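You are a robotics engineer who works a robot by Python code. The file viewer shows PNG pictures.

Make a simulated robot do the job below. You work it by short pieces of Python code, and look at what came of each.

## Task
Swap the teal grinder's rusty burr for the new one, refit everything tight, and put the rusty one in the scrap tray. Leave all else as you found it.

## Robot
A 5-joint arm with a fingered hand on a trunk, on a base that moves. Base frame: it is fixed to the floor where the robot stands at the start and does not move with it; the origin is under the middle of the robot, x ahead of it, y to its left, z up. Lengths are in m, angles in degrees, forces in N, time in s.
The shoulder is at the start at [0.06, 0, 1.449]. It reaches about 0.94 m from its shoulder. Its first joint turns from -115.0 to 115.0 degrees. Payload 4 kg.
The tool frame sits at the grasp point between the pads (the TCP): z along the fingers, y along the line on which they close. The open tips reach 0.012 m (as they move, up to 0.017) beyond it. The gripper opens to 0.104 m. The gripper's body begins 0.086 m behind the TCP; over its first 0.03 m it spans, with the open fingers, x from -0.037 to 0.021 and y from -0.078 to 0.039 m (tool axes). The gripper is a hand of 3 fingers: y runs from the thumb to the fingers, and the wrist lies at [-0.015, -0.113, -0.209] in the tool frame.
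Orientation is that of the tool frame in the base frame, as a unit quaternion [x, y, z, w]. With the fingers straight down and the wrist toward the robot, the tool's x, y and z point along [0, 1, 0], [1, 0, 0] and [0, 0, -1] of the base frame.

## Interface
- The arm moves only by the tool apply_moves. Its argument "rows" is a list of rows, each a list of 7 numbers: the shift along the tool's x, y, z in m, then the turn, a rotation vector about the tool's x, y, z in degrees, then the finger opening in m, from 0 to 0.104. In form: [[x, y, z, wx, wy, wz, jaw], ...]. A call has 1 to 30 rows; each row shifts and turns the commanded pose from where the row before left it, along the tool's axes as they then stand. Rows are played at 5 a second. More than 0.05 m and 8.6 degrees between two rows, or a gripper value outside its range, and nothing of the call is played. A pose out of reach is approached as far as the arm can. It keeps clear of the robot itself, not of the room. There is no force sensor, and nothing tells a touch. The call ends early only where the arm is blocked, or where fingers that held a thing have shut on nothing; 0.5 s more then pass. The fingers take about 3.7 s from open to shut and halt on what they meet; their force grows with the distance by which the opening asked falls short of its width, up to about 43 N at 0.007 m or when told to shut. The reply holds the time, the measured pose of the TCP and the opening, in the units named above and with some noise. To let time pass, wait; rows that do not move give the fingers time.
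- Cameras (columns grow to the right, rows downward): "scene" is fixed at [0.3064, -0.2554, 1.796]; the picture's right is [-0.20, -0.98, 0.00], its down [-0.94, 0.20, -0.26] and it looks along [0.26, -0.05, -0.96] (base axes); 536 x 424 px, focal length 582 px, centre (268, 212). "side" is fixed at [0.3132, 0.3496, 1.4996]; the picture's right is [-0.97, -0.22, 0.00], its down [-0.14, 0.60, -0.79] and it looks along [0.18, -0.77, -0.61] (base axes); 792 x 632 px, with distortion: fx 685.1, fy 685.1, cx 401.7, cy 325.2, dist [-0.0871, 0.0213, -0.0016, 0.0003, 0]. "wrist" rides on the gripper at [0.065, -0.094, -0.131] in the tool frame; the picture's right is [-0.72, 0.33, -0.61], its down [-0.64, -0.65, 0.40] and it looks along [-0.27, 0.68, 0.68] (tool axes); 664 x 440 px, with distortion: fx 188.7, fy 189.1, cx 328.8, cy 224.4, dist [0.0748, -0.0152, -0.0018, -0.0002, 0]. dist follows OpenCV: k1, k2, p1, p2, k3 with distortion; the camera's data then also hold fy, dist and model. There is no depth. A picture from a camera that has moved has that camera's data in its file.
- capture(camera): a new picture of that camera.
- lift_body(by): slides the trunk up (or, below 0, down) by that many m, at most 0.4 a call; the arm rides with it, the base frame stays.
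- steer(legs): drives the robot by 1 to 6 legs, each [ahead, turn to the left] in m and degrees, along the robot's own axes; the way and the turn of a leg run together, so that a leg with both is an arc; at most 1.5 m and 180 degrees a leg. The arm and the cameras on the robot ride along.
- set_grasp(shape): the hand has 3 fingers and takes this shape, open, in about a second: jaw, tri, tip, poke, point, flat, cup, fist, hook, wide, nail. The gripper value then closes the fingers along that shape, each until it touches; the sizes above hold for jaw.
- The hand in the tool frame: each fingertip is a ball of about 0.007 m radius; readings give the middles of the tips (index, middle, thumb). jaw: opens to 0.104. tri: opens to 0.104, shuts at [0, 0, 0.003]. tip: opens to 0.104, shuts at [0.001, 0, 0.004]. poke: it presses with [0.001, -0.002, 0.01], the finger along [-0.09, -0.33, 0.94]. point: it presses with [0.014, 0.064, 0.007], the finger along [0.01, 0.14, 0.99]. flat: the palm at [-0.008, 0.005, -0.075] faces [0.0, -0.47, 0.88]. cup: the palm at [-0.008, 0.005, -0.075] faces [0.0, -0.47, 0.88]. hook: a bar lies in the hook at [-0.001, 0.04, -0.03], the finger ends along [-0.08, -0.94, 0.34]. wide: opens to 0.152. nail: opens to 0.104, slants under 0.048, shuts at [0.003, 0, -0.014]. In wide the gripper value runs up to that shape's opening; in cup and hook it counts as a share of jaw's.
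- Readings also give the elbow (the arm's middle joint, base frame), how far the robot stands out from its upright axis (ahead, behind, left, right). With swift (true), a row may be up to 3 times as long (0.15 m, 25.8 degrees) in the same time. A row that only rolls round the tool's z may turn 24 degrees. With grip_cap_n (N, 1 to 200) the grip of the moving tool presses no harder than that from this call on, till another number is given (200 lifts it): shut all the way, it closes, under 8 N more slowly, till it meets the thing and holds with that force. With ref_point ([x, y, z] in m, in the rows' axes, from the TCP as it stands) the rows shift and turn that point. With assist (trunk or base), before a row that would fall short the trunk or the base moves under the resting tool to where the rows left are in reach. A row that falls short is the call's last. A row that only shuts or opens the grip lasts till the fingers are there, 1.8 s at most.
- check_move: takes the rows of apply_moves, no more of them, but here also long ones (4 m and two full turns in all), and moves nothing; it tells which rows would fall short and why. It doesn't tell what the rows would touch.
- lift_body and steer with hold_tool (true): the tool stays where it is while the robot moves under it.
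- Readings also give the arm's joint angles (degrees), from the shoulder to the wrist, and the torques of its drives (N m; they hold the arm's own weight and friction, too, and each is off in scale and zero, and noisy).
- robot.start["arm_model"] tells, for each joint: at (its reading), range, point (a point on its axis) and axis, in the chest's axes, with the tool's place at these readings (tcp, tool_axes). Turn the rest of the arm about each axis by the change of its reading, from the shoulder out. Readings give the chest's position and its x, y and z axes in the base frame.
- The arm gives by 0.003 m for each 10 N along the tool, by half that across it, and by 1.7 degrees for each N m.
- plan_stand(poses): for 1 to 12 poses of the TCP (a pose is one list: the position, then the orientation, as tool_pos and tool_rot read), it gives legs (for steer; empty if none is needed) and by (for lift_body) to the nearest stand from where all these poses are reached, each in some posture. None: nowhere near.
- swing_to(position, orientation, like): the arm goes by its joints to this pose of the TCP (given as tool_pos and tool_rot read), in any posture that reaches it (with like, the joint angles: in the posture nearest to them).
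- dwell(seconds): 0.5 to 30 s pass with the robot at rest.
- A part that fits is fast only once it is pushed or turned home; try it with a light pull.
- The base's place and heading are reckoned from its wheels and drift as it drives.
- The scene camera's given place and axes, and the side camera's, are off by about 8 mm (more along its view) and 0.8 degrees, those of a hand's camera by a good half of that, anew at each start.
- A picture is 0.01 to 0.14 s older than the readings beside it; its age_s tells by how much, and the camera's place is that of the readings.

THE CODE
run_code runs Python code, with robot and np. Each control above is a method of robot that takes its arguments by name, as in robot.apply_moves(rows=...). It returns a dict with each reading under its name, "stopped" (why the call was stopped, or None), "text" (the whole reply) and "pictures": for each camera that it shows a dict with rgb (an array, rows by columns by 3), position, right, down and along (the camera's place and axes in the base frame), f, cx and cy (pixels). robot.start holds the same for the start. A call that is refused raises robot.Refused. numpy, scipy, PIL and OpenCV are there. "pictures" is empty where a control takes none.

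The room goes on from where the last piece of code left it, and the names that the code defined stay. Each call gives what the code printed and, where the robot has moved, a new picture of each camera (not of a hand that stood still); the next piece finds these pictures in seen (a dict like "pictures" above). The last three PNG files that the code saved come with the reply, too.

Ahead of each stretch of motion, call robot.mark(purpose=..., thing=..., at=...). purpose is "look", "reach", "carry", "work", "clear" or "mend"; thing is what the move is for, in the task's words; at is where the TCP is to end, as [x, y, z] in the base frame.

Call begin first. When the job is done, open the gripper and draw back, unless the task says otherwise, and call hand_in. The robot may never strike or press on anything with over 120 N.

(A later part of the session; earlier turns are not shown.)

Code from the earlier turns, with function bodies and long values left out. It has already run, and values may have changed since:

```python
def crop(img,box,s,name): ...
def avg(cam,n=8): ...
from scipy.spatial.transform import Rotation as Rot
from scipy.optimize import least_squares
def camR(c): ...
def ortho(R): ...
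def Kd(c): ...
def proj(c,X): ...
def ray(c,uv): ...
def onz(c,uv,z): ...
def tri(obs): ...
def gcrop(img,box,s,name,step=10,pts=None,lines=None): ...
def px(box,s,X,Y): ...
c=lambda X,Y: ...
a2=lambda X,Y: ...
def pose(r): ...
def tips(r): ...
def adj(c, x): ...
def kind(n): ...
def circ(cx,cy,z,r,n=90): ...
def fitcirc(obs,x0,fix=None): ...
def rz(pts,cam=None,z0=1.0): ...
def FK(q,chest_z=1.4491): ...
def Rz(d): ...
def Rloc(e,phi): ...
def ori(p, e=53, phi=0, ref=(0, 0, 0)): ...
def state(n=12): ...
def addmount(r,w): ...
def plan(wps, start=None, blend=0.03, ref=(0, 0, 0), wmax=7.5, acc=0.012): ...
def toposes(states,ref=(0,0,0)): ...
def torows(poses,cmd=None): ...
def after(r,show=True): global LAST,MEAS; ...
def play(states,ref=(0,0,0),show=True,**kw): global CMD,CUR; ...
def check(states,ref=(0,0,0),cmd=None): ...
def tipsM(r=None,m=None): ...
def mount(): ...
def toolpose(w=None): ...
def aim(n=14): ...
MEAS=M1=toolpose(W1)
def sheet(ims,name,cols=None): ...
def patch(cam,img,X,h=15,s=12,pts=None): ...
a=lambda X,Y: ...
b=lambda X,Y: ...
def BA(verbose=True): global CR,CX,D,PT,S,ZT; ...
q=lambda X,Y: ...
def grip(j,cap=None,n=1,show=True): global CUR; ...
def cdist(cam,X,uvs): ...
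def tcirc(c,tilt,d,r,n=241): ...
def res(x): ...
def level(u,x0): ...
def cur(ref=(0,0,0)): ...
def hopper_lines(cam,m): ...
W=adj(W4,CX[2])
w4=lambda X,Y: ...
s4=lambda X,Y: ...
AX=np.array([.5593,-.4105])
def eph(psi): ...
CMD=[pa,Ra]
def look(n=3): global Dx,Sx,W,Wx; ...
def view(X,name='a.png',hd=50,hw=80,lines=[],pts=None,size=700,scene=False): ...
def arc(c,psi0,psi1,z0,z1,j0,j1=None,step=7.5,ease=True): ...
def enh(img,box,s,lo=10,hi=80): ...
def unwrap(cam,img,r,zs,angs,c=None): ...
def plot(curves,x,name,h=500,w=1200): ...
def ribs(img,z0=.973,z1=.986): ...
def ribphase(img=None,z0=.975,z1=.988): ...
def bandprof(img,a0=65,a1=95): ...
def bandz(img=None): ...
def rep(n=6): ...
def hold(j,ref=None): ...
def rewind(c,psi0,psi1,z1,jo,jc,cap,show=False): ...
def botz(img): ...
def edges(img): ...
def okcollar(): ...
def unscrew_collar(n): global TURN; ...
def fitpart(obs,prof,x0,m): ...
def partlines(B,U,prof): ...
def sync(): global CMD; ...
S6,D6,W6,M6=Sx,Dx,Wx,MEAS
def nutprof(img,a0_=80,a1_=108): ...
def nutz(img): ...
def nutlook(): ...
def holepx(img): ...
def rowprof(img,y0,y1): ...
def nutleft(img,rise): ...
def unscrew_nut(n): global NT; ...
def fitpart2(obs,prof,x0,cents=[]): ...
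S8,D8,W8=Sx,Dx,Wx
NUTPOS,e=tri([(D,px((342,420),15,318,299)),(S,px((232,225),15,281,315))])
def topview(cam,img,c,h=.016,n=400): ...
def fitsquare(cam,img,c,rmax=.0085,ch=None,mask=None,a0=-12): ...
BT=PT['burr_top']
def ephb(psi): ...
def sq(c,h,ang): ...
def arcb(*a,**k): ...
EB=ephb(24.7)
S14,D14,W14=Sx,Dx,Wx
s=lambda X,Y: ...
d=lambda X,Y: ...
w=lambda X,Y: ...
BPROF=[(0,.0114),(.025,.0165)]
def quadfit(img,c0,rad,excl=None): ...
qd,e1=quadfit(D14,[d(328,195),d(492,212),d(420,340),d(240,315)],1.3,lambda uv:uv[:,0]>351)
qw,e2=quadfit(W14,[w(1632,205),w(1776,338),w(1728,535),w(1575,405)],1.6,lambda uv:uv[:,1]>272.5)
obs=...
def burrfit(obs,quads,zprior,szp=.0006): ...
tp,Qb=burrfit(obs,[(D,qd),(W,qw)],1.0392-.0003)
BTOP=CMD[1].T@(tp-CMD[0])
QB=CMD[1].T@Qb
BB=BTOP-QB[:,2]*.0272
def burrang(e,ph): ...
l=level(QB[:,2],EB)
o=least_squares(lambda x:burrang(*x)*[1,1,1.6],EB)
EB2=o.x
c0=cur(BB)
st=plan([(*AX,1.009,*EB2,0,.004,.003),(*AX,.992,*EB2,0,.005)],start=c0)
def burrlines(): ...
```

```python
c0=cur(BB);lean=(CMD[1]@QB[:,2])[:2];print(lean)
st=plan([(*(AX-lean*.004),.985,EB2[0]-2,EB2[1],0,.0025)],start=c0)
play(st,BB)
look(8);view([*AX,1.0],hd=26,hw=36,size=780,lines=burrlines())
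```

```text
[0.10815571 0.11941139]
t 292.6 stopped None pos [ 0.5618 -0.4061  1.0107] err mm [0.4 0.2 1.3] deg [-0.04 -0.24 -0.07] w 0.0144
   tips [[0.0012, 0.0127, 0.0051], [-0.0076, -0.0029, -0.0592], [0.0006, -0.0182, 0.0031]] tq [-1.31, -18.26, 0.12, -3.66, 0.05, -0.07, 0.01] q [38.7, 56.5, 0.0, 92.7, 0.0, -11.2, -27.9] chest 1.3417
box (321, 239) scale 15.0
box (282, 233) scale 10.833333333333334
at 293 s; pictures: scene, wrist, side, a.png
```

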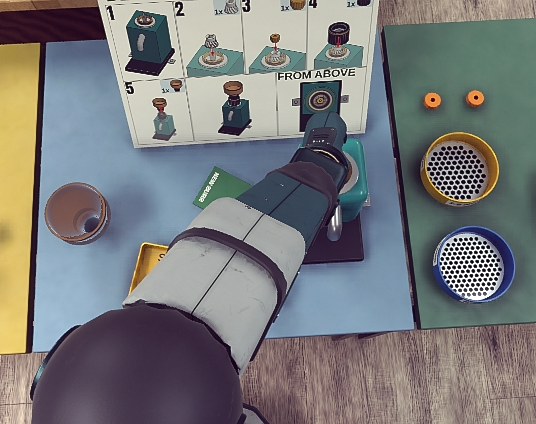

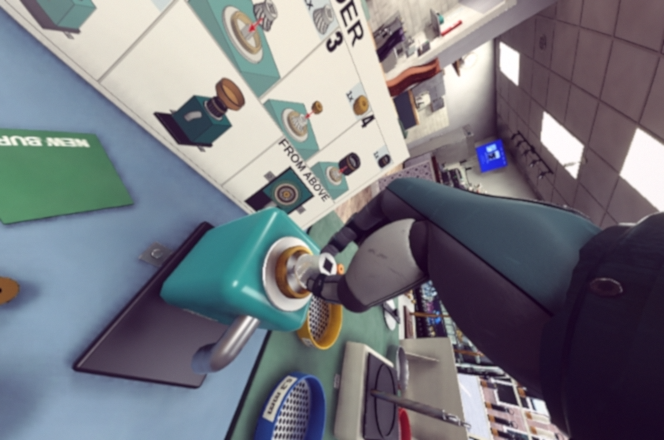

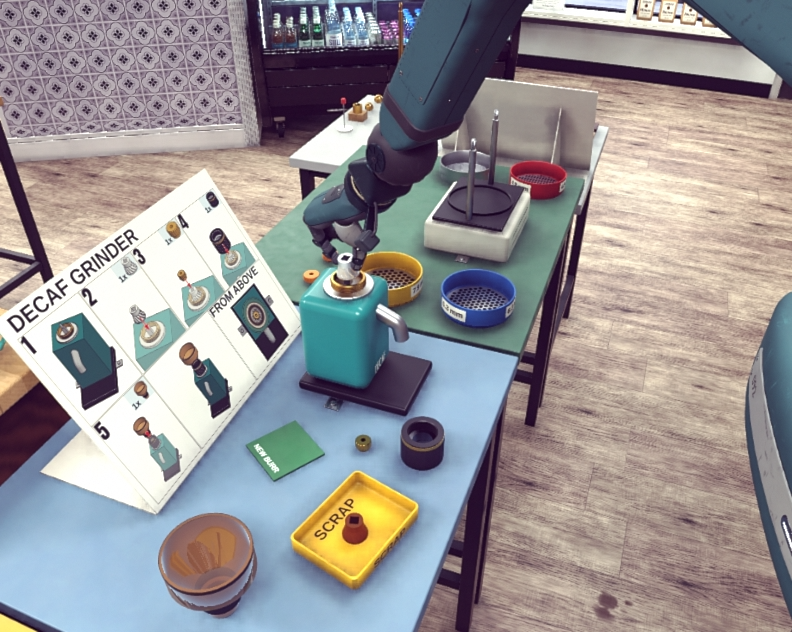

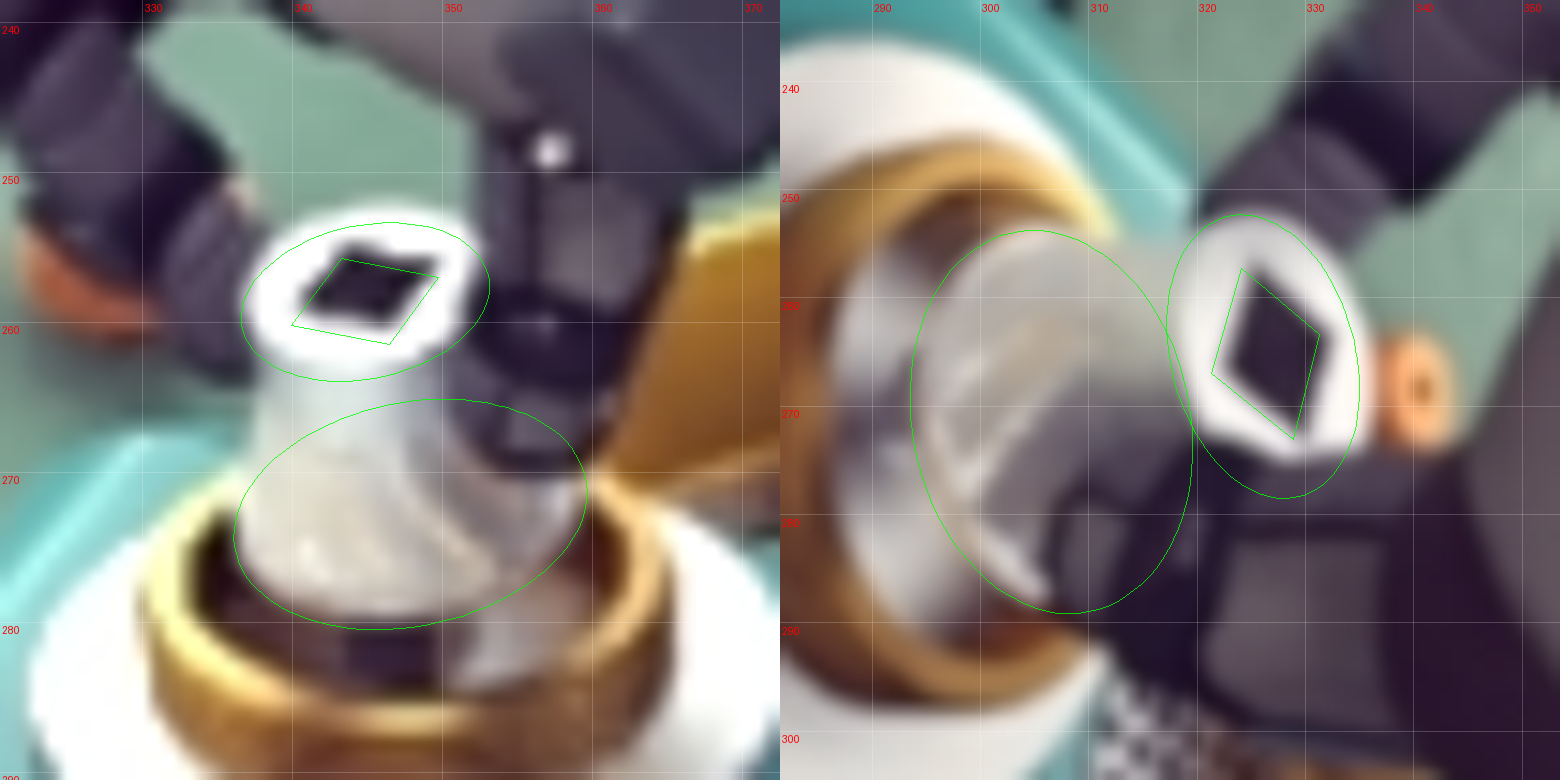

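```python
d=lambda X,Y:px((321,239),15,X,Y); w=lambda X,Y:px((282,233),10.8333,X-780,Y)
qd,e1=quadfit(Dx,[d(342,243),d(445,258),d(397,332),d(293,313)],1.3,lambda uv:uv[:,0]>351)
qw,e2=quadfit(Wx,[w(1255,257),w(1337,328),w(1308,438),w(1223,367)],1.6,lambda uv:uv[:,1]>272.5)
obs=[(0,D,[d(245,300),d(290,232),d(390,203),d(470,228),d(345,365),d(275,345)]),(1,D,[d(237,520),d(275,590),d(380,618),d(480,595),d(555,545),d(585,490)]),
(0,W,[w(1250,210),w(1195,245),w(1175,320),w(1200,425),w(1320,245),w(1372,360)]),(1,W,[w(920,390),w(945,280),w(1030,218),w(960,520),w(1040,595)])]
for zp in (1.0135,1.0145,1.0155): tp,Qb=burrfit(obs,[(D,qd),(W,qw)],zp,.0001)
p,R=CMD;print('model',p+R@BTOP,p+R@BB);p,R=MEAS;print('meas',p+R@BTOP,p+R@BB,tipsM()[[0,2]].mean(0))
print('stud in D',onz(D,px((326,250),14.7727,316,175),1.0065),'square top',[onz(D,px((326,250),14.7727,321,326),z).round(4) for z in (.988,.9885,.989,.9895)])
```

```text
top [ 0.5607 -0.4072  1.0135] tilt,yaw [  2.9   8.  -12.5] off [-0.2 -0.6  0.1] bottom [ 0.5593 -0.411   0.9866] [-0.3  0.2  0.7  0.3 -0.  -0.4 -1.5  0.1  0.7  0.  -0.   0.4  0.3  0.7
  0.7  0.2 -0.2  0.4 -0.2  0.5  0.5 -1.4 -0.8  0.1 -0.6  1.6 -0.1  0.4
  0.6 -1.3 -0.1  1.1  0.9 -0.3 -0.7  0.1 -1.4 -1.1 -0.  -0.1 -0.5  0.1
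  0. ]
top [ 0.5602 -0.4057  1.0145] tilt,yaw [  3.    8.  -12.5] off [-0.3  0.2  0.6] bottom [ 0.5588 -0.4095  0.9876] [-0.3  0.2  0.6  0.2 -0.1 -0.4 -1.5  0.1  0.6 -0.  -0.1  0.3  0.1  0.6
  0.5  0.1 -0.4  0.3 -0.6  0.2  0.4 -1.9 -1.2  0.1 -0.7  1.7 -0.2  0.4
  0.6 -1.4 -0.1  1.1  0.7 -0.  -0.6  0.3 -1.1 -1.2  0.  -0.3  0.2  0.5
 -0.1]
top [ 0.5597 -0.4042  1.0155] tilt,yaw [  3.    8.  -12.6] off [-0.6  1.2  1.1] bottom [ 0.5583 -0.408   0.9886] [-0.3  0.1  0.6  0.2 -0.1 -0.4 -1.5 -0.   0.5 -0.1 -0.2  0.2  0.   0.5
  0.4  0.  -0.4  0.2 -0.9 -0.1  0.3 -2.3 -1.6  0.1 -0.9  1.7 -0.3  0.4
  0.6 -1.4 -0.2  1.   0.5  0.1 -0.6  0.4 -0.8 -1.4  0.1 -0.5  1.   0.9
 -0.2]
model [ 0.5610815  -0.40714629  1.01183763] [ 0.55886738 -0.41097765  0.985     ]
meas [ 0.56144595 -0.40691233  1.01311618] [ 0.55934095 -0.41076117  0.98627227] [ 0.55912813 -0.40571797  1.00647938]
stud in D [ 0.55903741 -0.40916026  1.0065    ] square top [array([ 0.5603, -0.412 ,  0.988 ]), array([ 0.5601, -0.4113,  0.9885]), array([ 0.5598, -0.4105,  0.989 ]), array([ 0.5596, -0.4098,  0.9895])]
at 293 s; pictures: none, as the robot has not moved
```

```python
tp,Qb=burrfit(obs,[(D,qd),(W,qw)],1.0143,.0001)
p,R=CMD;pb=tp-Qb[:,2]*.0065;pb[2]=(p+R@(BTOP-QB[:,2]*.0065))[2];PB=R.T@(pb-p);print(pb,PB)
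c0=cur(PB)
E3=(45.5,-32.5);print(Rot.from_matrix(ori([*AX,1],*E3,PB)@R.T@Qb@Rz(8.3)).as_rotvec(degrees=True))
play(plan([(*AX,c0[2]+.0005,*E3,0,.0015)],start=c0,wmax=2),PB)
look(8);view([*AX,1.0],hd=26,hw=36,size=780,lines=[circ(*AX,c0[2]+.007,.0114),circ(*AX,c0[2]+.007-.025,.0165),sq([*AX,c0[2]+.007],.005,-8.3)])
```

```text
top [ 0.5603 -0.406   1.0143] tilt,yaw [  2.9   8.  -12.5] off [-0.3  0.1  0.5] bottom [ 0.5589 -0.4098  0.9874] [-0.3  0.2  0.6  0.3 -0.1 -0.4 -1.5  0.1  0.6 -0.  -0.1  0.3  0.2  0.6
  0.6  0.1 -0.3  0.3 -0.5  0.3  0.4 -1.8 -1.1  0.1 -0.7  1.7 -0.2  0.4
  0.6 -1.3 -0.1  1.1  0.8 -0.1 -0.6  0.2 -1.1 -1.2  0.  -0.2  0.   0.4
 -0.1]
[ 0.56000117 -0.40693596  1.00542423] [ 0.00029096 -0.00124927  0.00411017]
[-12.21696489   2.05550653  -1.08615239]
t 293.7 stopped None pos [ 0.5607 -0.4102  1.009 ] err mm [ 0.1 -0.7 -0.9] deg [-0.01  0.02  0.07] w 0.0148
   tips [[0.0012, 0.0127, 0.0051], [-0.0076, -0.0029, -0.0592], [0.0016, -0.0187, 0.0028]] tq [0.34, -19.3, 0.09, -5.38, 0.02, -0.75, -0.07] q [38.7, 56.6, 0.0, 94.2, 0.0, -15.3, -32.6] chest 1.3416
box (321, 239) scale 15.0
box (280, 230) scale 10.833333333333334
at 294 s; pictures: scene, wrist, side, a.png
```

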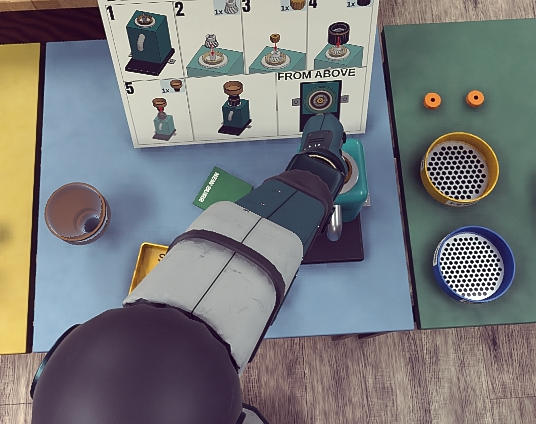

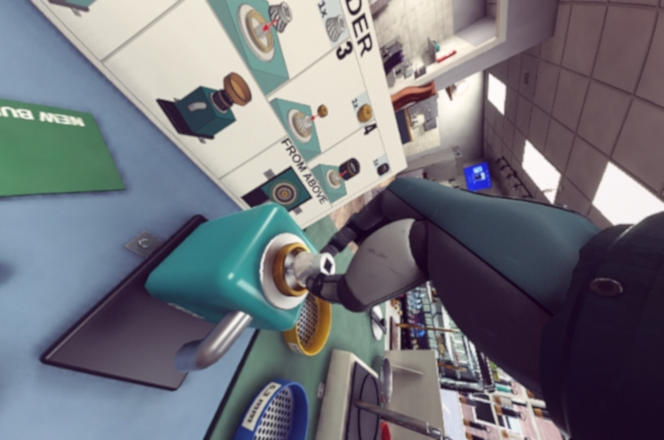

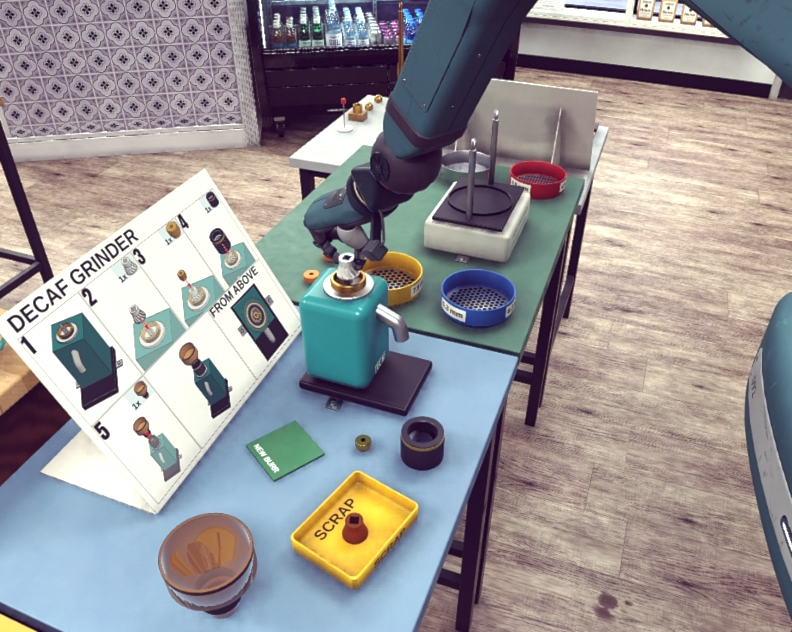

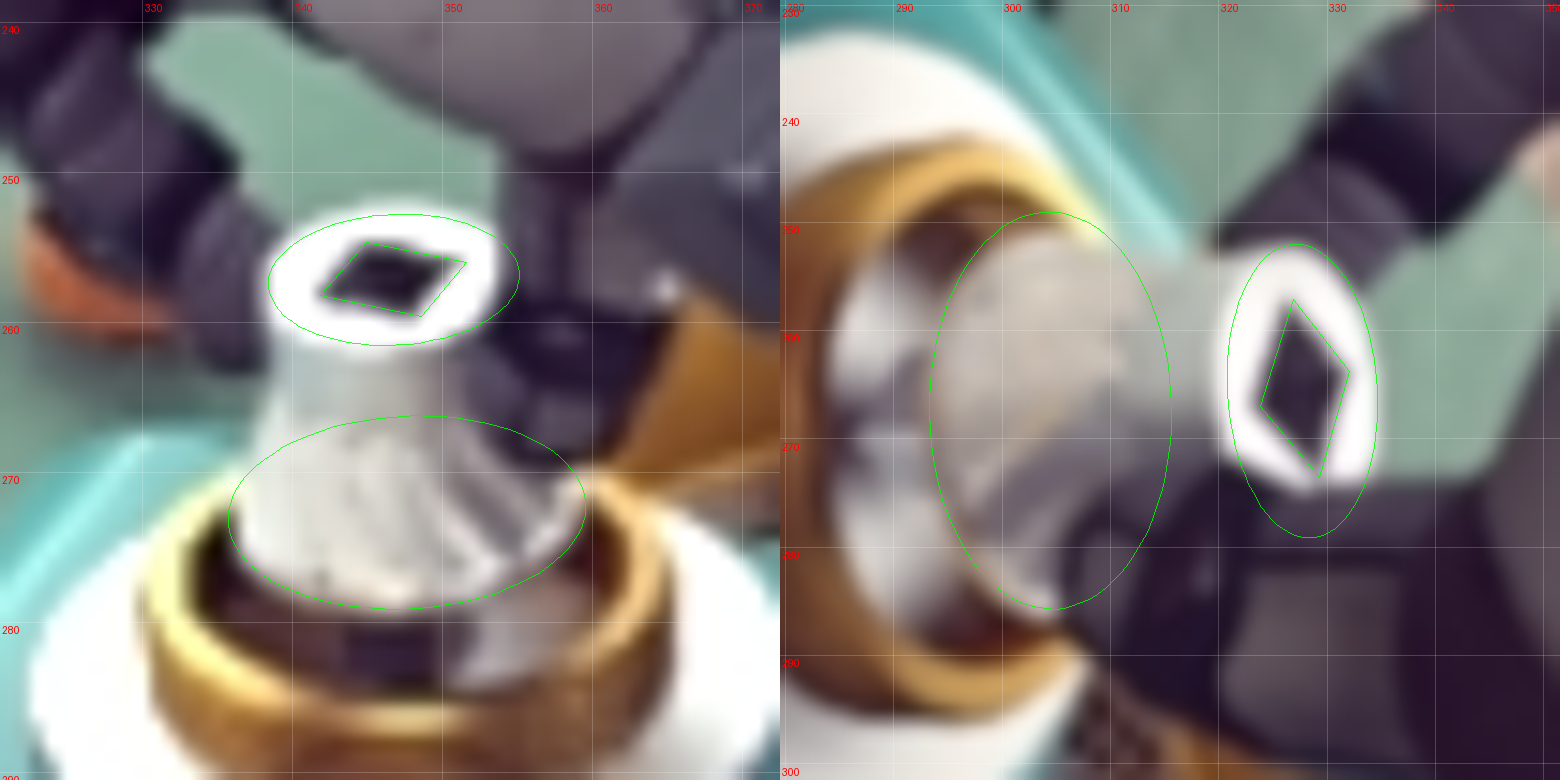

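```python
play(plan([(*AX-[.0003,0],.993,*E3,0,.004),(*AX-[.0003,0],.9882,*E3,0,.002)],start=cur(PB)),PB)
look(8);view([*AX,.99],hd=26,hw=36,size=780,lines=[circ(*AX,.9957,.0114),sq([*AX,.9957],.005,-8.3)])
```

```text
t 295.2 stopped None pos [ 0.5615 -0.4091  0.9927] err mm [1.2 0.4 0.5] deg [-0.05 -0.01  0.12] w 0.0148
   tips [[0.0012, 0.0127, 0.0051], [-0.0076, -0.0029, -0.0592], [-0.0005, -0.0186, 0.0034]] tq [0.27, -18.38, 0.07, -3.32, 0.07, -0.1, -0.07] q [38.7, 58.9, 0.0, 93.2, 0.0, -16.7, -32.6] chest 1.3416
box (322, 245) scale 15.0
box (287, 231) scale 10.833333333333334
at 295 s; pictures: scene, wrist, side, a.png
```

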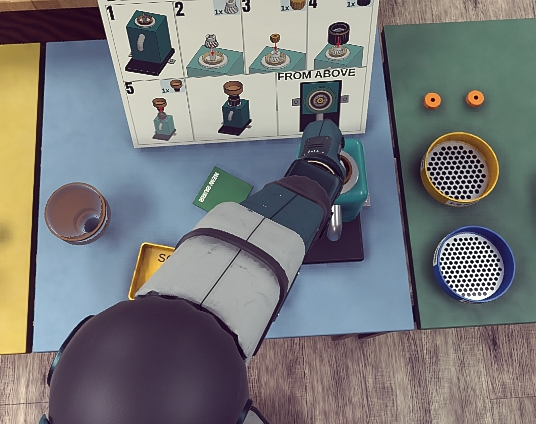

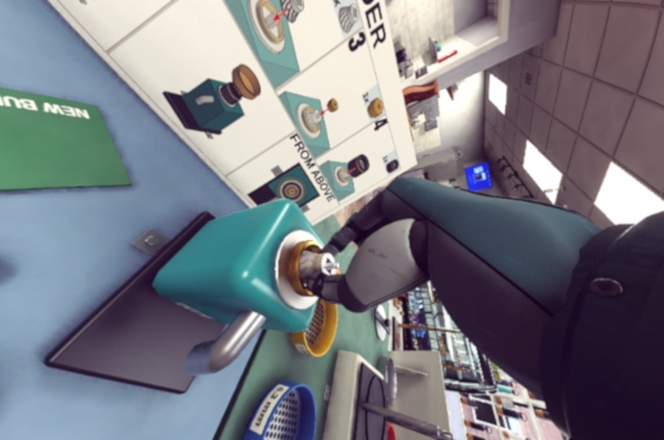

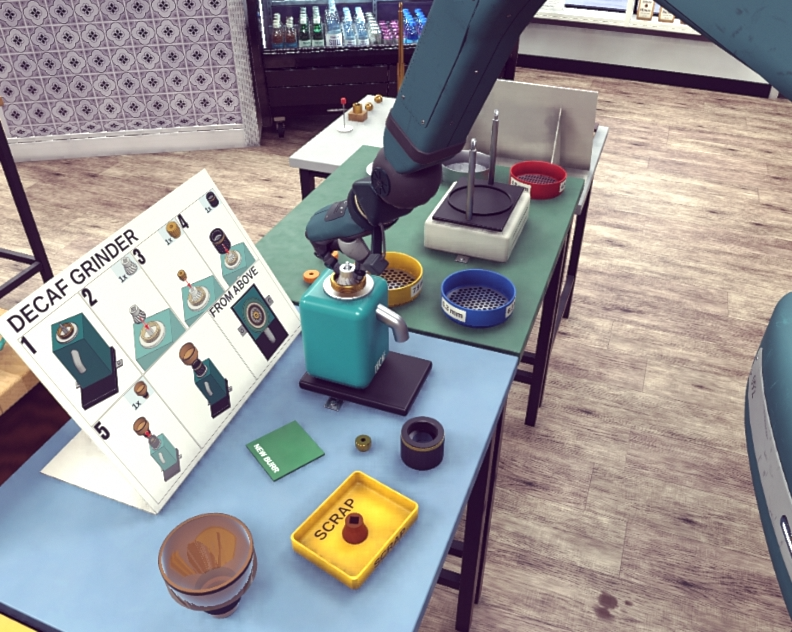

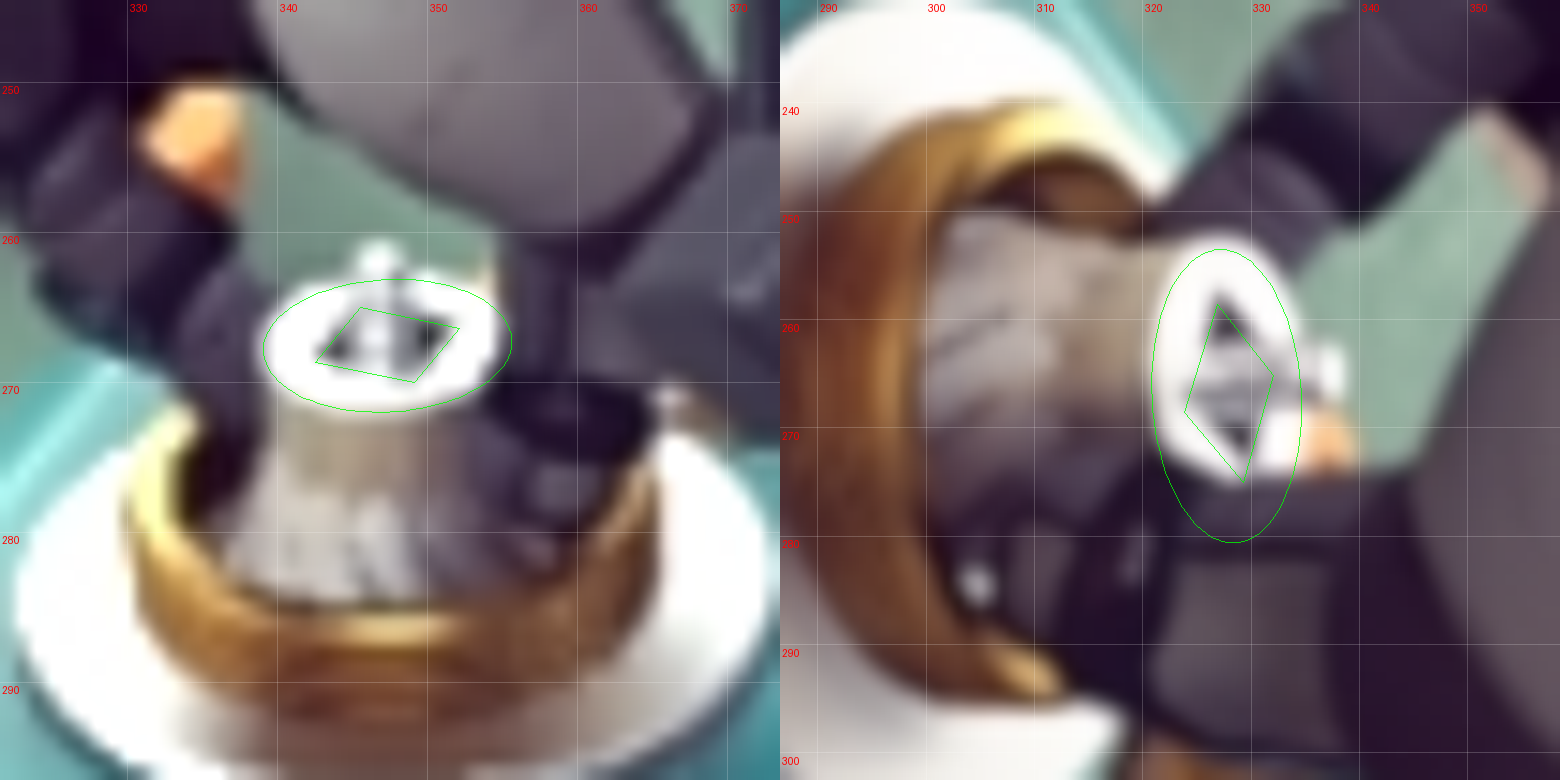

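```python
robot.mark(purpose='work',thing="the new burr",at=[*map(float,AX),.991])
c0=cur(PB)
play(np.array([[*c0[:2],c0[2]-.001,*E3,0]]),PB)
robot.mark(purpose='clear',thing="the new burr",at=[*map(float,AX),1.03])
play(np.array([[*c0[:2],c0[2]+.001,*E3,0],[*c0[:2],c0[2]+.001,*E3,.03]]),PB)
sync()
def ephn(psi): e,p=eph(psi);return e-3,p
EN=ephn(26);G=np.array([0,-.001,.0035]);c0=cur(G)
robot.mark(purpose='reach',thing="the burr's nut",at=[float(NUTPOS[0]),float(NUTPOS[1]),.814])
st=plan([(c0[0],c0[1],1.045,*E3,.034,.02,.02),(.51,-.285,1.02,*EN,.034,.035),(*NUTPOS[:2],.88,*EN,.034,.04,.03),(*NUTPOS[:2],.8125,*EN,.032,.02)],start=c0,blend=.05)
check(st,G);play(st,G)
look(8);view(NUTPOS,hd=25,hw=35,size=600,pts=tipsM(),lines=[circ(*NUTPOS,.0104)])
S15,D15=Sx,Dx
sheet([gcrop(D8['rgb'],(327,248,367,288),12,None,step=0),gcrop(Dx['rgb'],(327,248,367,288),12,None,step=0),gcrop(S8['rgb'],(316,146,356,186),12,None,step=0),gcrop(Sx['rgb'],(316,146,356,186),12,None,step=0)],'b.png')
print(tipsM())
```

```text
t 295.6 stopped None pos [ 0.5614 -0.409   0.9926] err mm [1.1 0.5 1.4] deg [-0.06 -0.05  0.12] w 0.0149
   tips [[0.0012, 0.0127, 0.0051], [-0.0076, -0.0029, -0.0592], [-0.0005, -0.0186, 0.0034]] tq [-0.56, -17.06, 0.0, -2.96, 0.04, -0.02, -0.02] q [38.7, 58.9, 0.0, 93.2, 0.0, -16.7, -32.6] chest 1.3416
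t 297.1 stopped None pos [ 0.5601 -0.4101  0.9931] err mm [-0.3 -0.6 -0. ] deg [-0.03  0.14  0.14] w 0.0335
   tips [[0.0, 0.0228, 0.0045], [-0.0091, -0.0043, -0.0491], [0.0009, -0.0245, 0.0034]] tq [-0.73, -19.63, 0.18, -5.34, 0.08, -0.76, -0.03] q [38.8, 59.0, 0.0, 93.2, 0.0, -16.7, -32.6] chest 1.3416
aim drift mm [ 0.5 -0.5  1. ] [ 0.   -0.03  0.01]
14 rows; every row is in reach
fingertips at the last pose, as now bent (base frame): [[0.529, -0.27, 0.813], [0.501, -0.255, 0.864], [0.482, -0.266, 0.812]]
t 300.4 stopped None pos [ 0.5063 -0.2664  0.8152] err mm [-0.3  0.4 -0.6] deg [-0.03 -0.21 -0.03] w 0.0329
   tips [[0.0, 0.0228, 0.0045], [-0.0095, -0.0037, -0.0466], [-0.0003, -0.0236, 0.0025]] tq [-0.76, -17.71, 0.13, -1.61, 0.03, -0.81, -0.02] q [30.1, 79.8, 0.0, 100.0, 0.0, -45.0, -33.2] chest 1.3416
box (338, 414) scale 12.0
box (290, 231) scale 8.571428571428571
[[ 0.52905013 -0.26976937  0.81218073]
 [ 0.50088342 -0.25658399  0.86154156]
 [ 0.48276639 -0.2659342   0.81178408]]
at 300 s; pictures: scene, wrist, side, a.png, b.png
```

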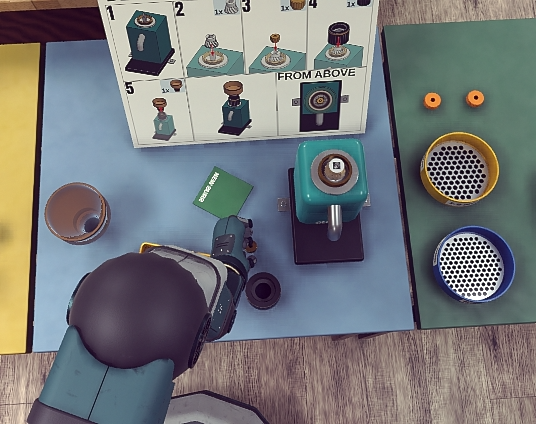

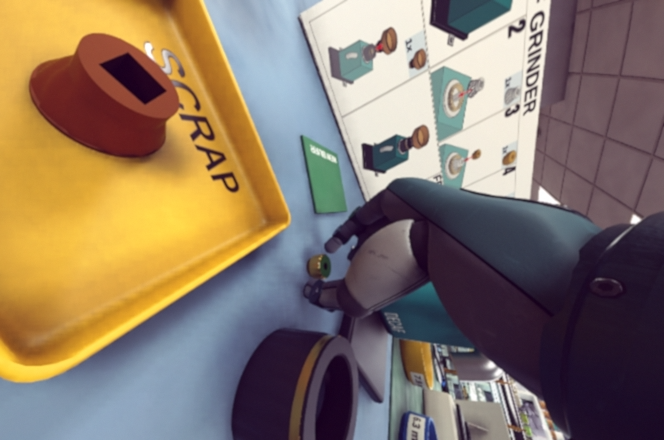

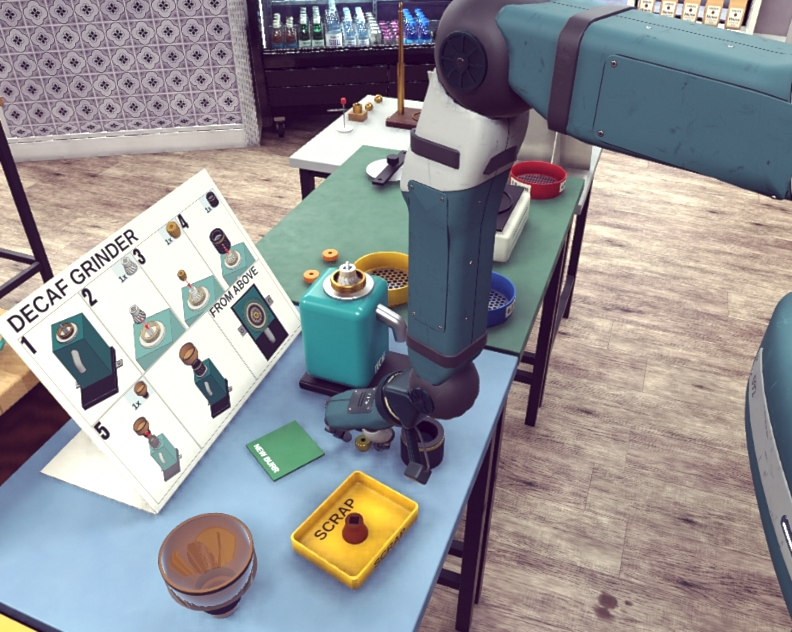

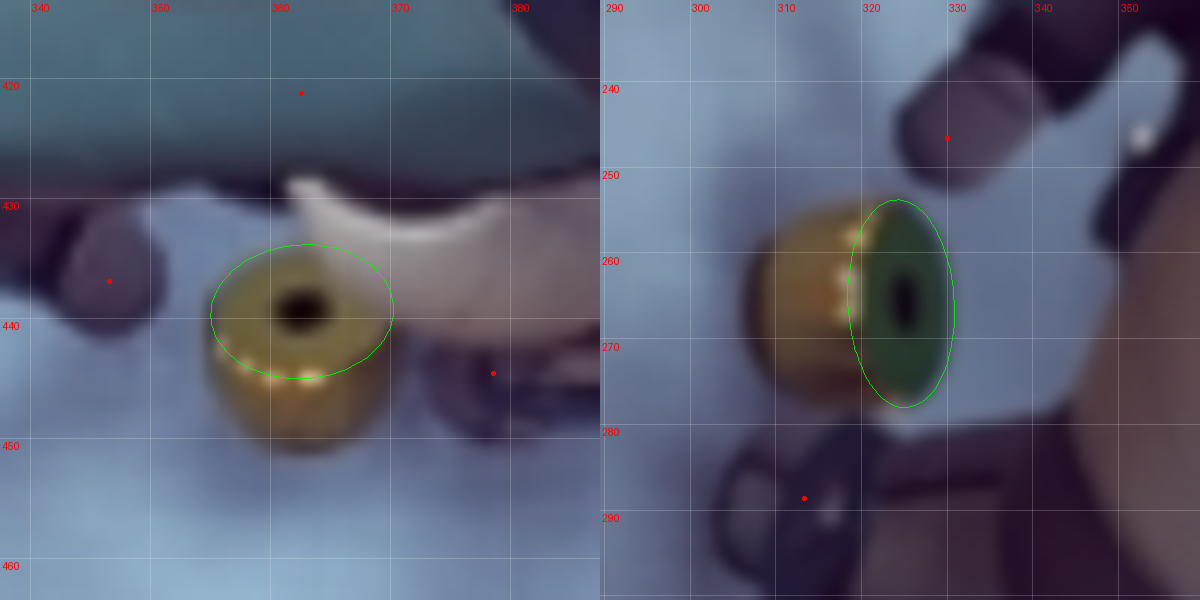

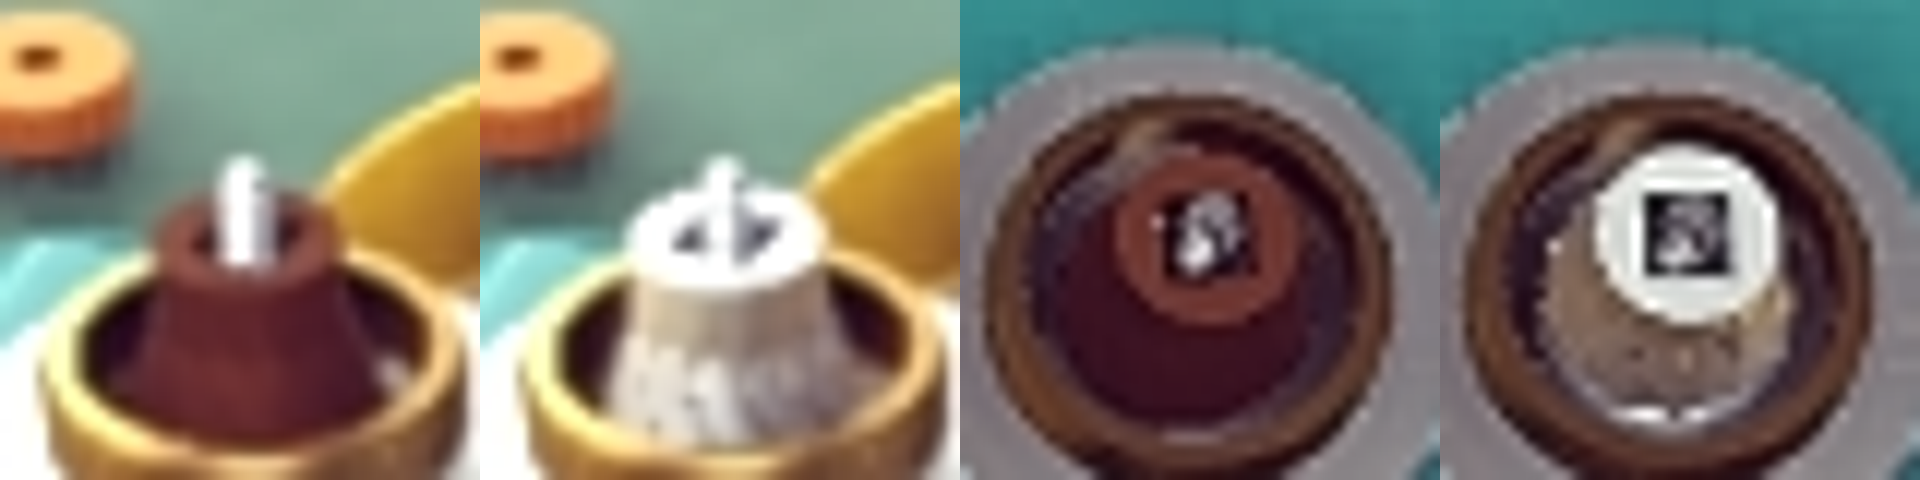

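```python
play(np.array([[*NUTPOS[:2],.8105,*EN,.032],[*NUTPOS[:2],.8105,*EN,0]]),G,grip_cap_n=8)
look(5);view(NUTPOS,'b.png',hd=20,hw=28,size=600,pts=tipsM(),lines=[circ(*NUTPOS,.0104)])
NTOP=CMD[1].T@(NUTPOS-CMD[0]);NUP=CMD[1].T@[0,0,1.];NH=.0145
robot.mark(purpose='carry',thing="the burr's nut",at=[*map(float,AX),1.013])
c0=cur(NTOP)
st=plan([(c0[0],c0[1],.85,*EN,0,.012,.01),(c0[0]+.005,c0[1]-.015,1.03,*EN,0,.035),(*AX,1.055,*EN,0,.03,.025),(*AX,1.0245,*EN,0,.012)],start=c0,blend=.06,acc=.008)
check(st,NTOP);play(st,NTOP)
look(8);view([*AX,1.015],hd=20,hw=28,size=800,lines=[circ(*AX,1.0245,.0104),circ(*AX,1.0245,.003),circ(*AX,1.0245-NH,.0104),circ(*AX,.9957,.0114)])
```

```text
t 302.1 stopped None pos [ 0.5051 -0.2654  0.8135] err mm [-1.5  1.4 -0.2] deg [ 0.07 -0.14 -0.08] w 0.0179
   tips [[0.001, 0.0143, 0.004], [-0.0087, -0.003, -0.0534], [0.0001, -0.0166, 0.003]] tq [-0.71, -17.99, 0.16, -1.95, 0.08, -0.78, -0.03] q [30.1, 80.3, 0.0, 99.5, 0.0, -45.0, -33.2] chest 1.3416
box (343, 419) scale 15.0
box (299, 237) scale 10.714285714285714
16 rows; every row is in reach
fingertips at the last pose, as now bent (base frame): [[0.574, -0.413, 1.02], [0.557, -0.396, 1.076], [0.543, -0.406, 1.02]]
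t 305.9 stopped None pos [ 0.5595 -0.4097  1.0233] err mm [-0.9 -0.4 -0.5] deg [-0.01 -0.09 -0.11] w 0.0176
   tips [[0.0, 0.0137, 0.0042], [-0.0083, -0.0021, -0.0584], [0.0002, -0.017, 0.0017]] tq [-0.47, -19.35, 0.08, -5.28, 0.05, -0.85, -0.07] q [38.7, 54.7, 0.0, 95.7, 0.0, -15.5, -33.2] chest 1.3416
box (327, 235) scale 20.0
box (289, 237) scale 14.285714285714286
at 306 s; pictures: scene, wrist, side, b.png, a.png
```

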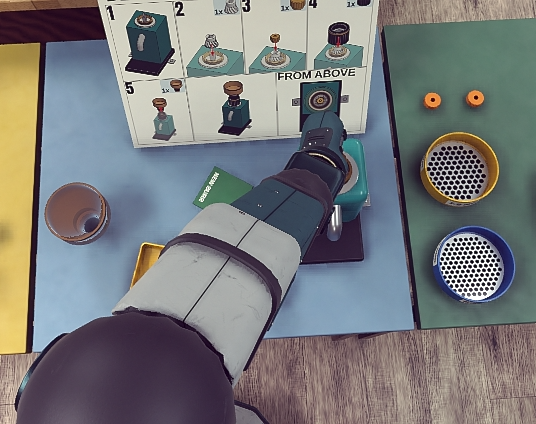

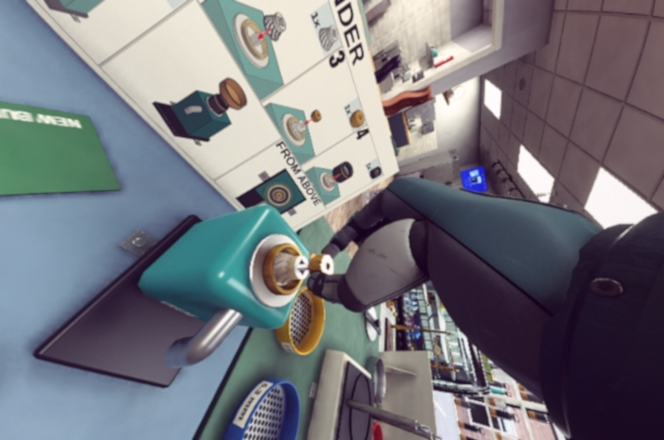

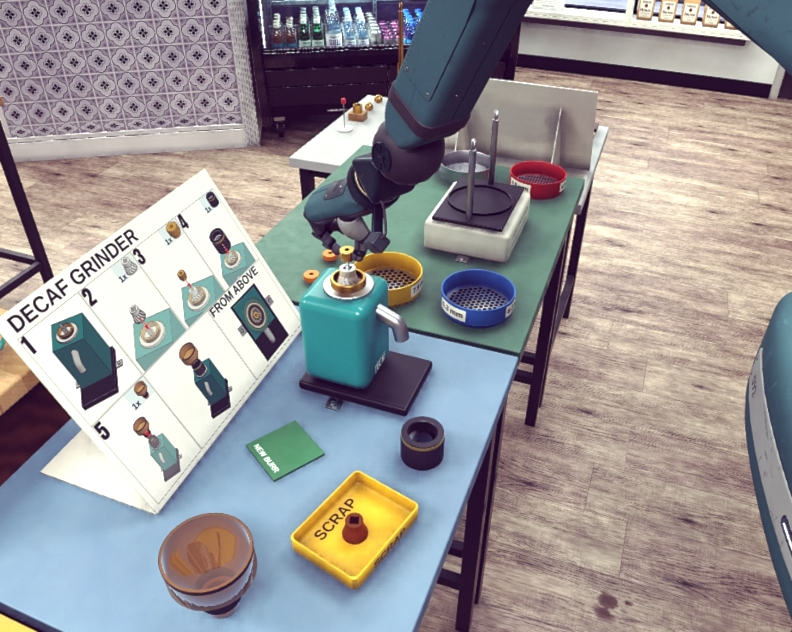

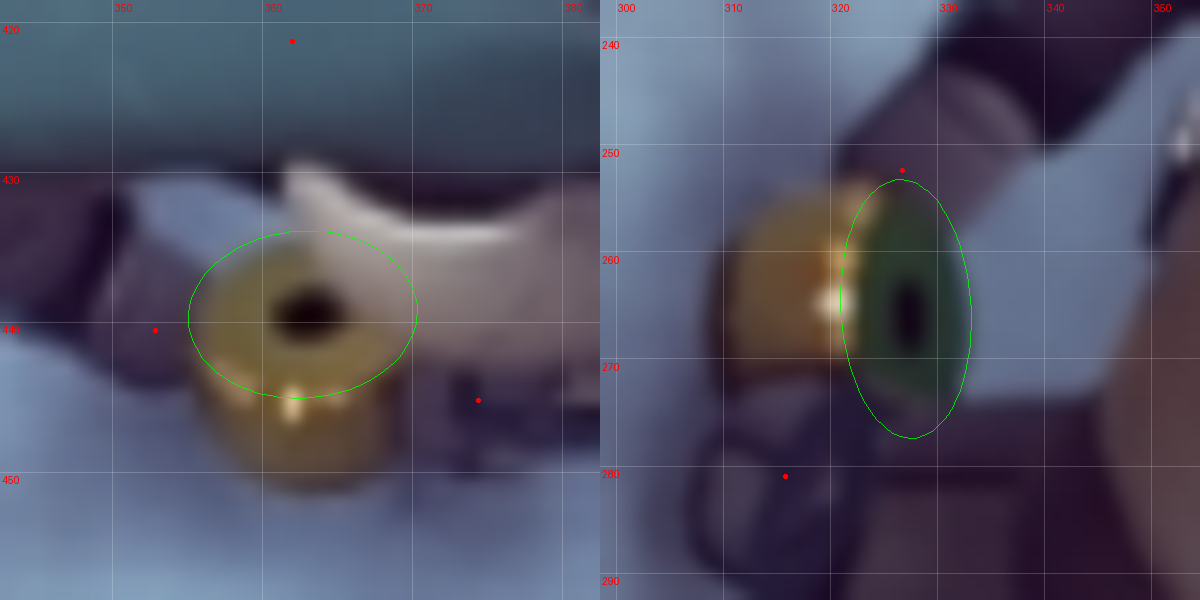

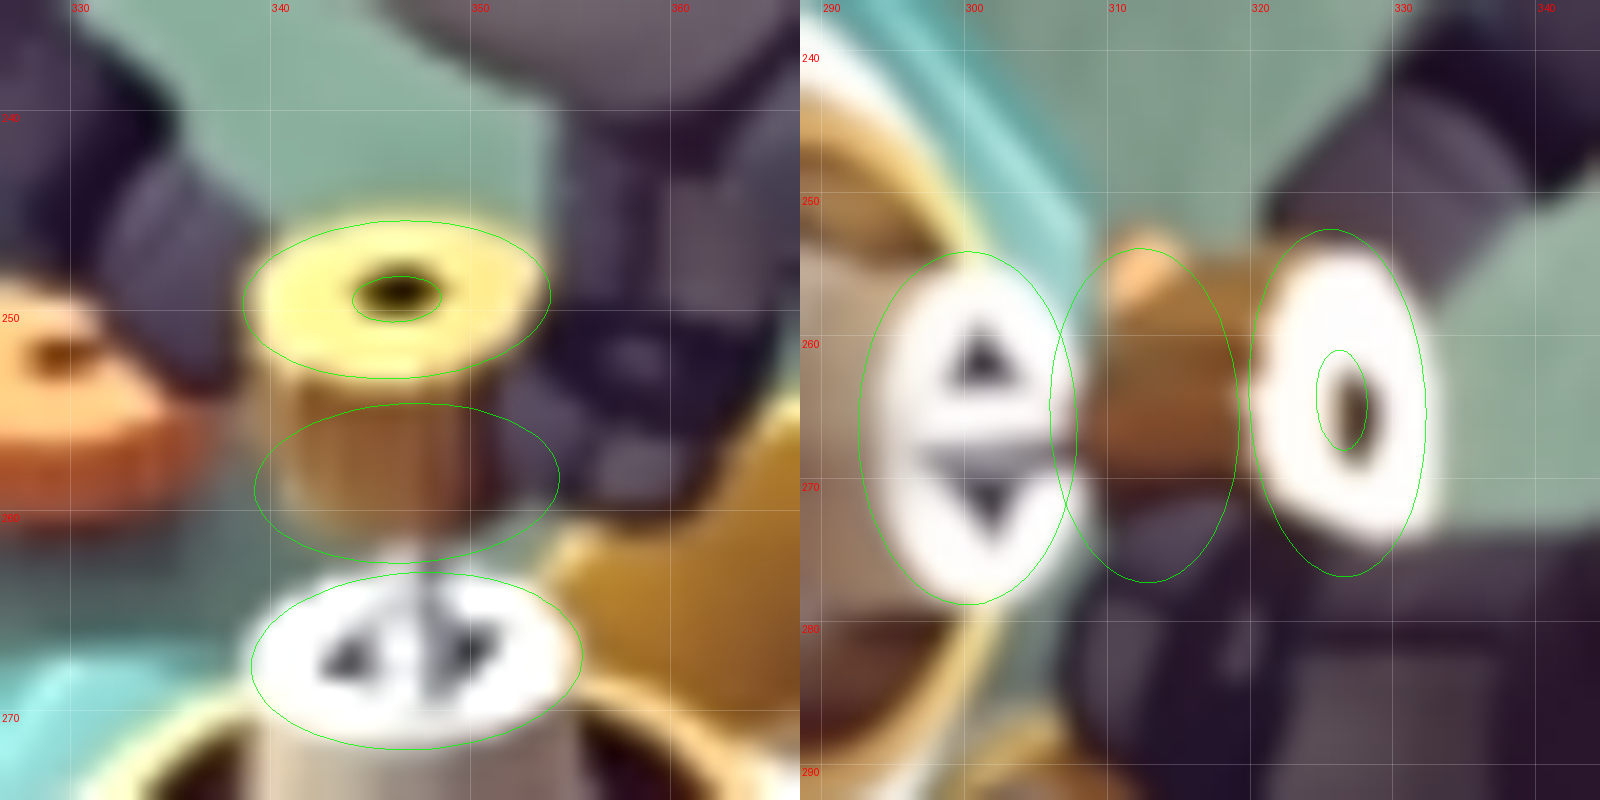

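```python
NTOP=NTOP+CMD[1].T@np.array([-.0005,-.0002,0])
play(plan([(*AX,1.022,*EN,0,.003,.001),(*AX,1.0122,*EN,0,.003)],start=cur(NTOP)),NTOP)
look(8);print(holepx(Dx),(258.13-holepx(Dx)[1])/.628)
view([*AX,1.008],hd=20,hw=28,size=700,lines=[circ(*AX,1.0135,.0104),circ(*AX,1.0135,.003),circ(*AX,.9957,.0114)])
```

```text
t 307.2 stopped None pos [ 0.5619 -0.4094  1.0117] err mm [ 1.  -0.3  0.2] deg [ 0.04 -0.15 -0.05] w 0.0175
   tips [[0.0, 0.0137, 0.0042], [-0.0083, -0.0021, -0.0584], [0.0002, -0.017, 0.0017]] tq [-1.09, -18.94, 0.11, -5.43, 0.05, -0.77, 0.0] q [38.6, 56.3, 0.0, 94.9, 0.0, -16.3, -33.1] chest 1.3416
[346.47507331 256.15151515] 3.150453580389917
box (327, 240) scale 17.5
box (293, 240) scale 12.5
at 307 s; pictures: scene, wrist, side, a.png
```

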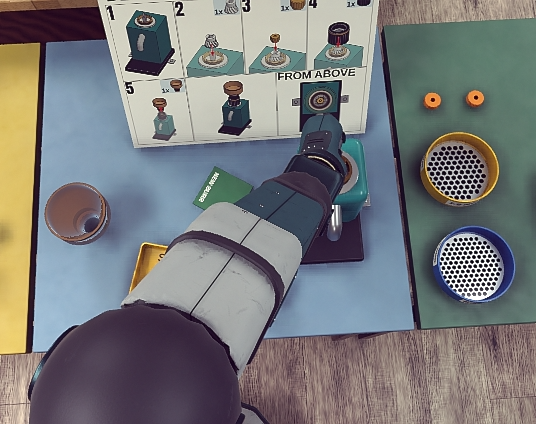

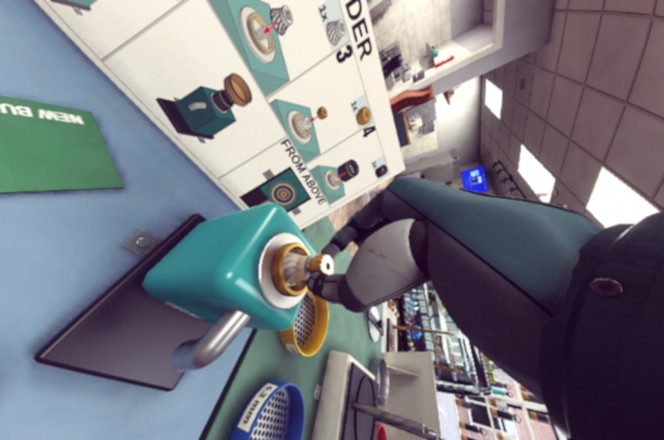

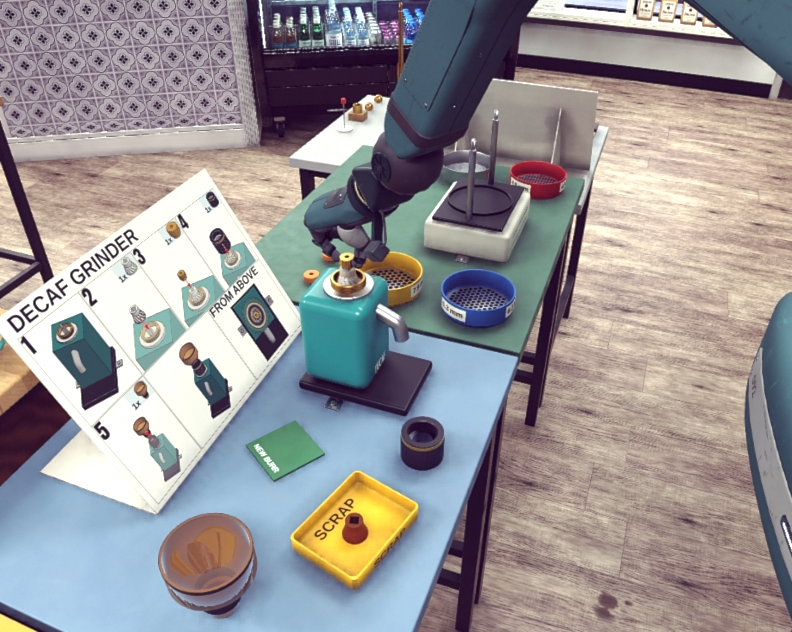

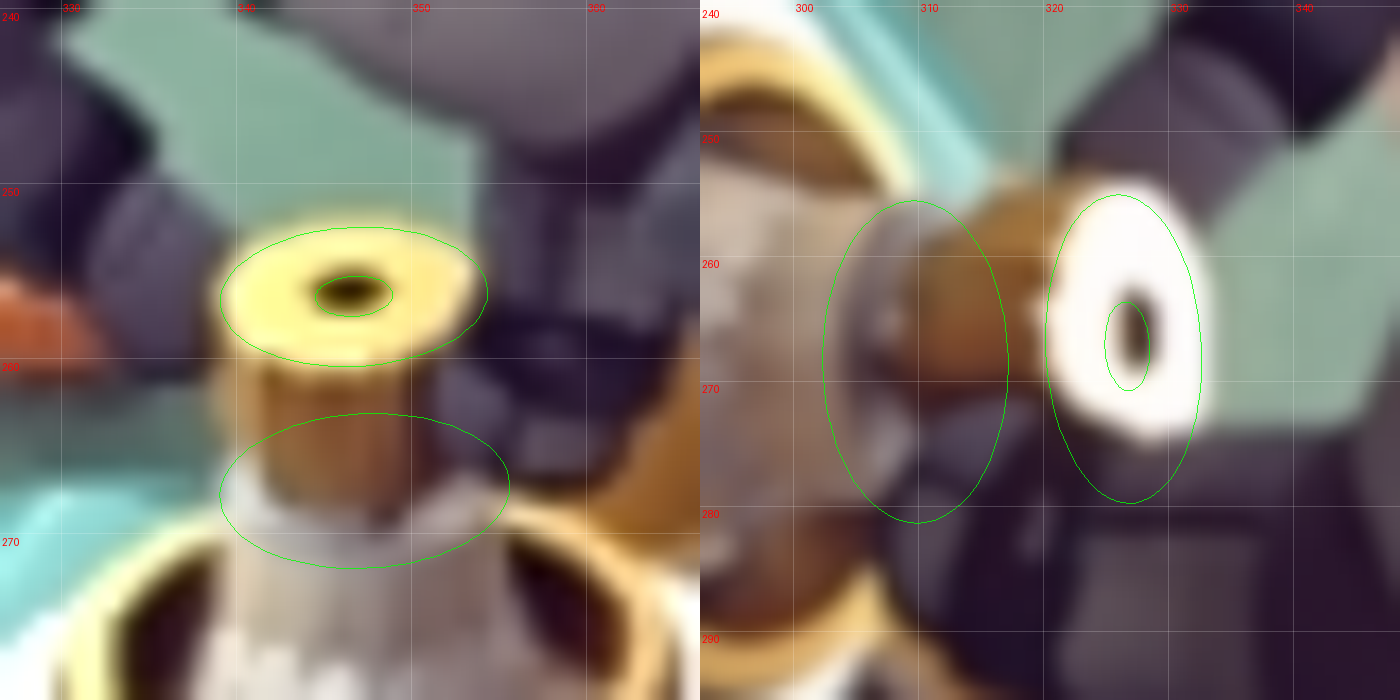

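```python
robot.mark(purpose='work',thing="the burr's nut",at=[*map(float,AX),1.01])
PN=NTOP-NUP*.004
z=cur(PN)[2]
A=arc(AX,26,10,z-.001,z-.0012,0,step=5);A[:,3]-=3
play(np.vstack([[*AX,z-.001,*EN,0],A]),PN)
look(8);print(holepx(Dx),(258.13-holepx(Dx)[1])/.628)
view([*AX,1.008],hd=20,hw=28,size=700,lines=[circ(*AX,1.0135,.0104),circ(*AX,1.0135,.003),circ(*AX,.9957,.0114)])
```

```text
t 308.9 stopped None pos [ 0.5618 -0.4097  1.0109] err mm [1.  0.7 0.3] deg [-0.08 -0.06  0.1 ] w 0.0172
   tips [[0.0, 0.0137, 0.0042], [-0.0083, -0.0021, -0.0584], [-0.0003, -0.017, 0.0032]] tq [-0.43, -17.56, 0.12, -4.87, 0.04, -0.25, 0.01] q [39.9, 56.6, 0.0, 91.6, 0.0, -9.0, -12.6] chest 1.3416
[347.3276639  256.33667684] 2.8556101233052225
box (327, 240) scale 17.5
box (295, 240) scale 12.5
at 309 s; pictures: scene, wrist, side, a.png
```

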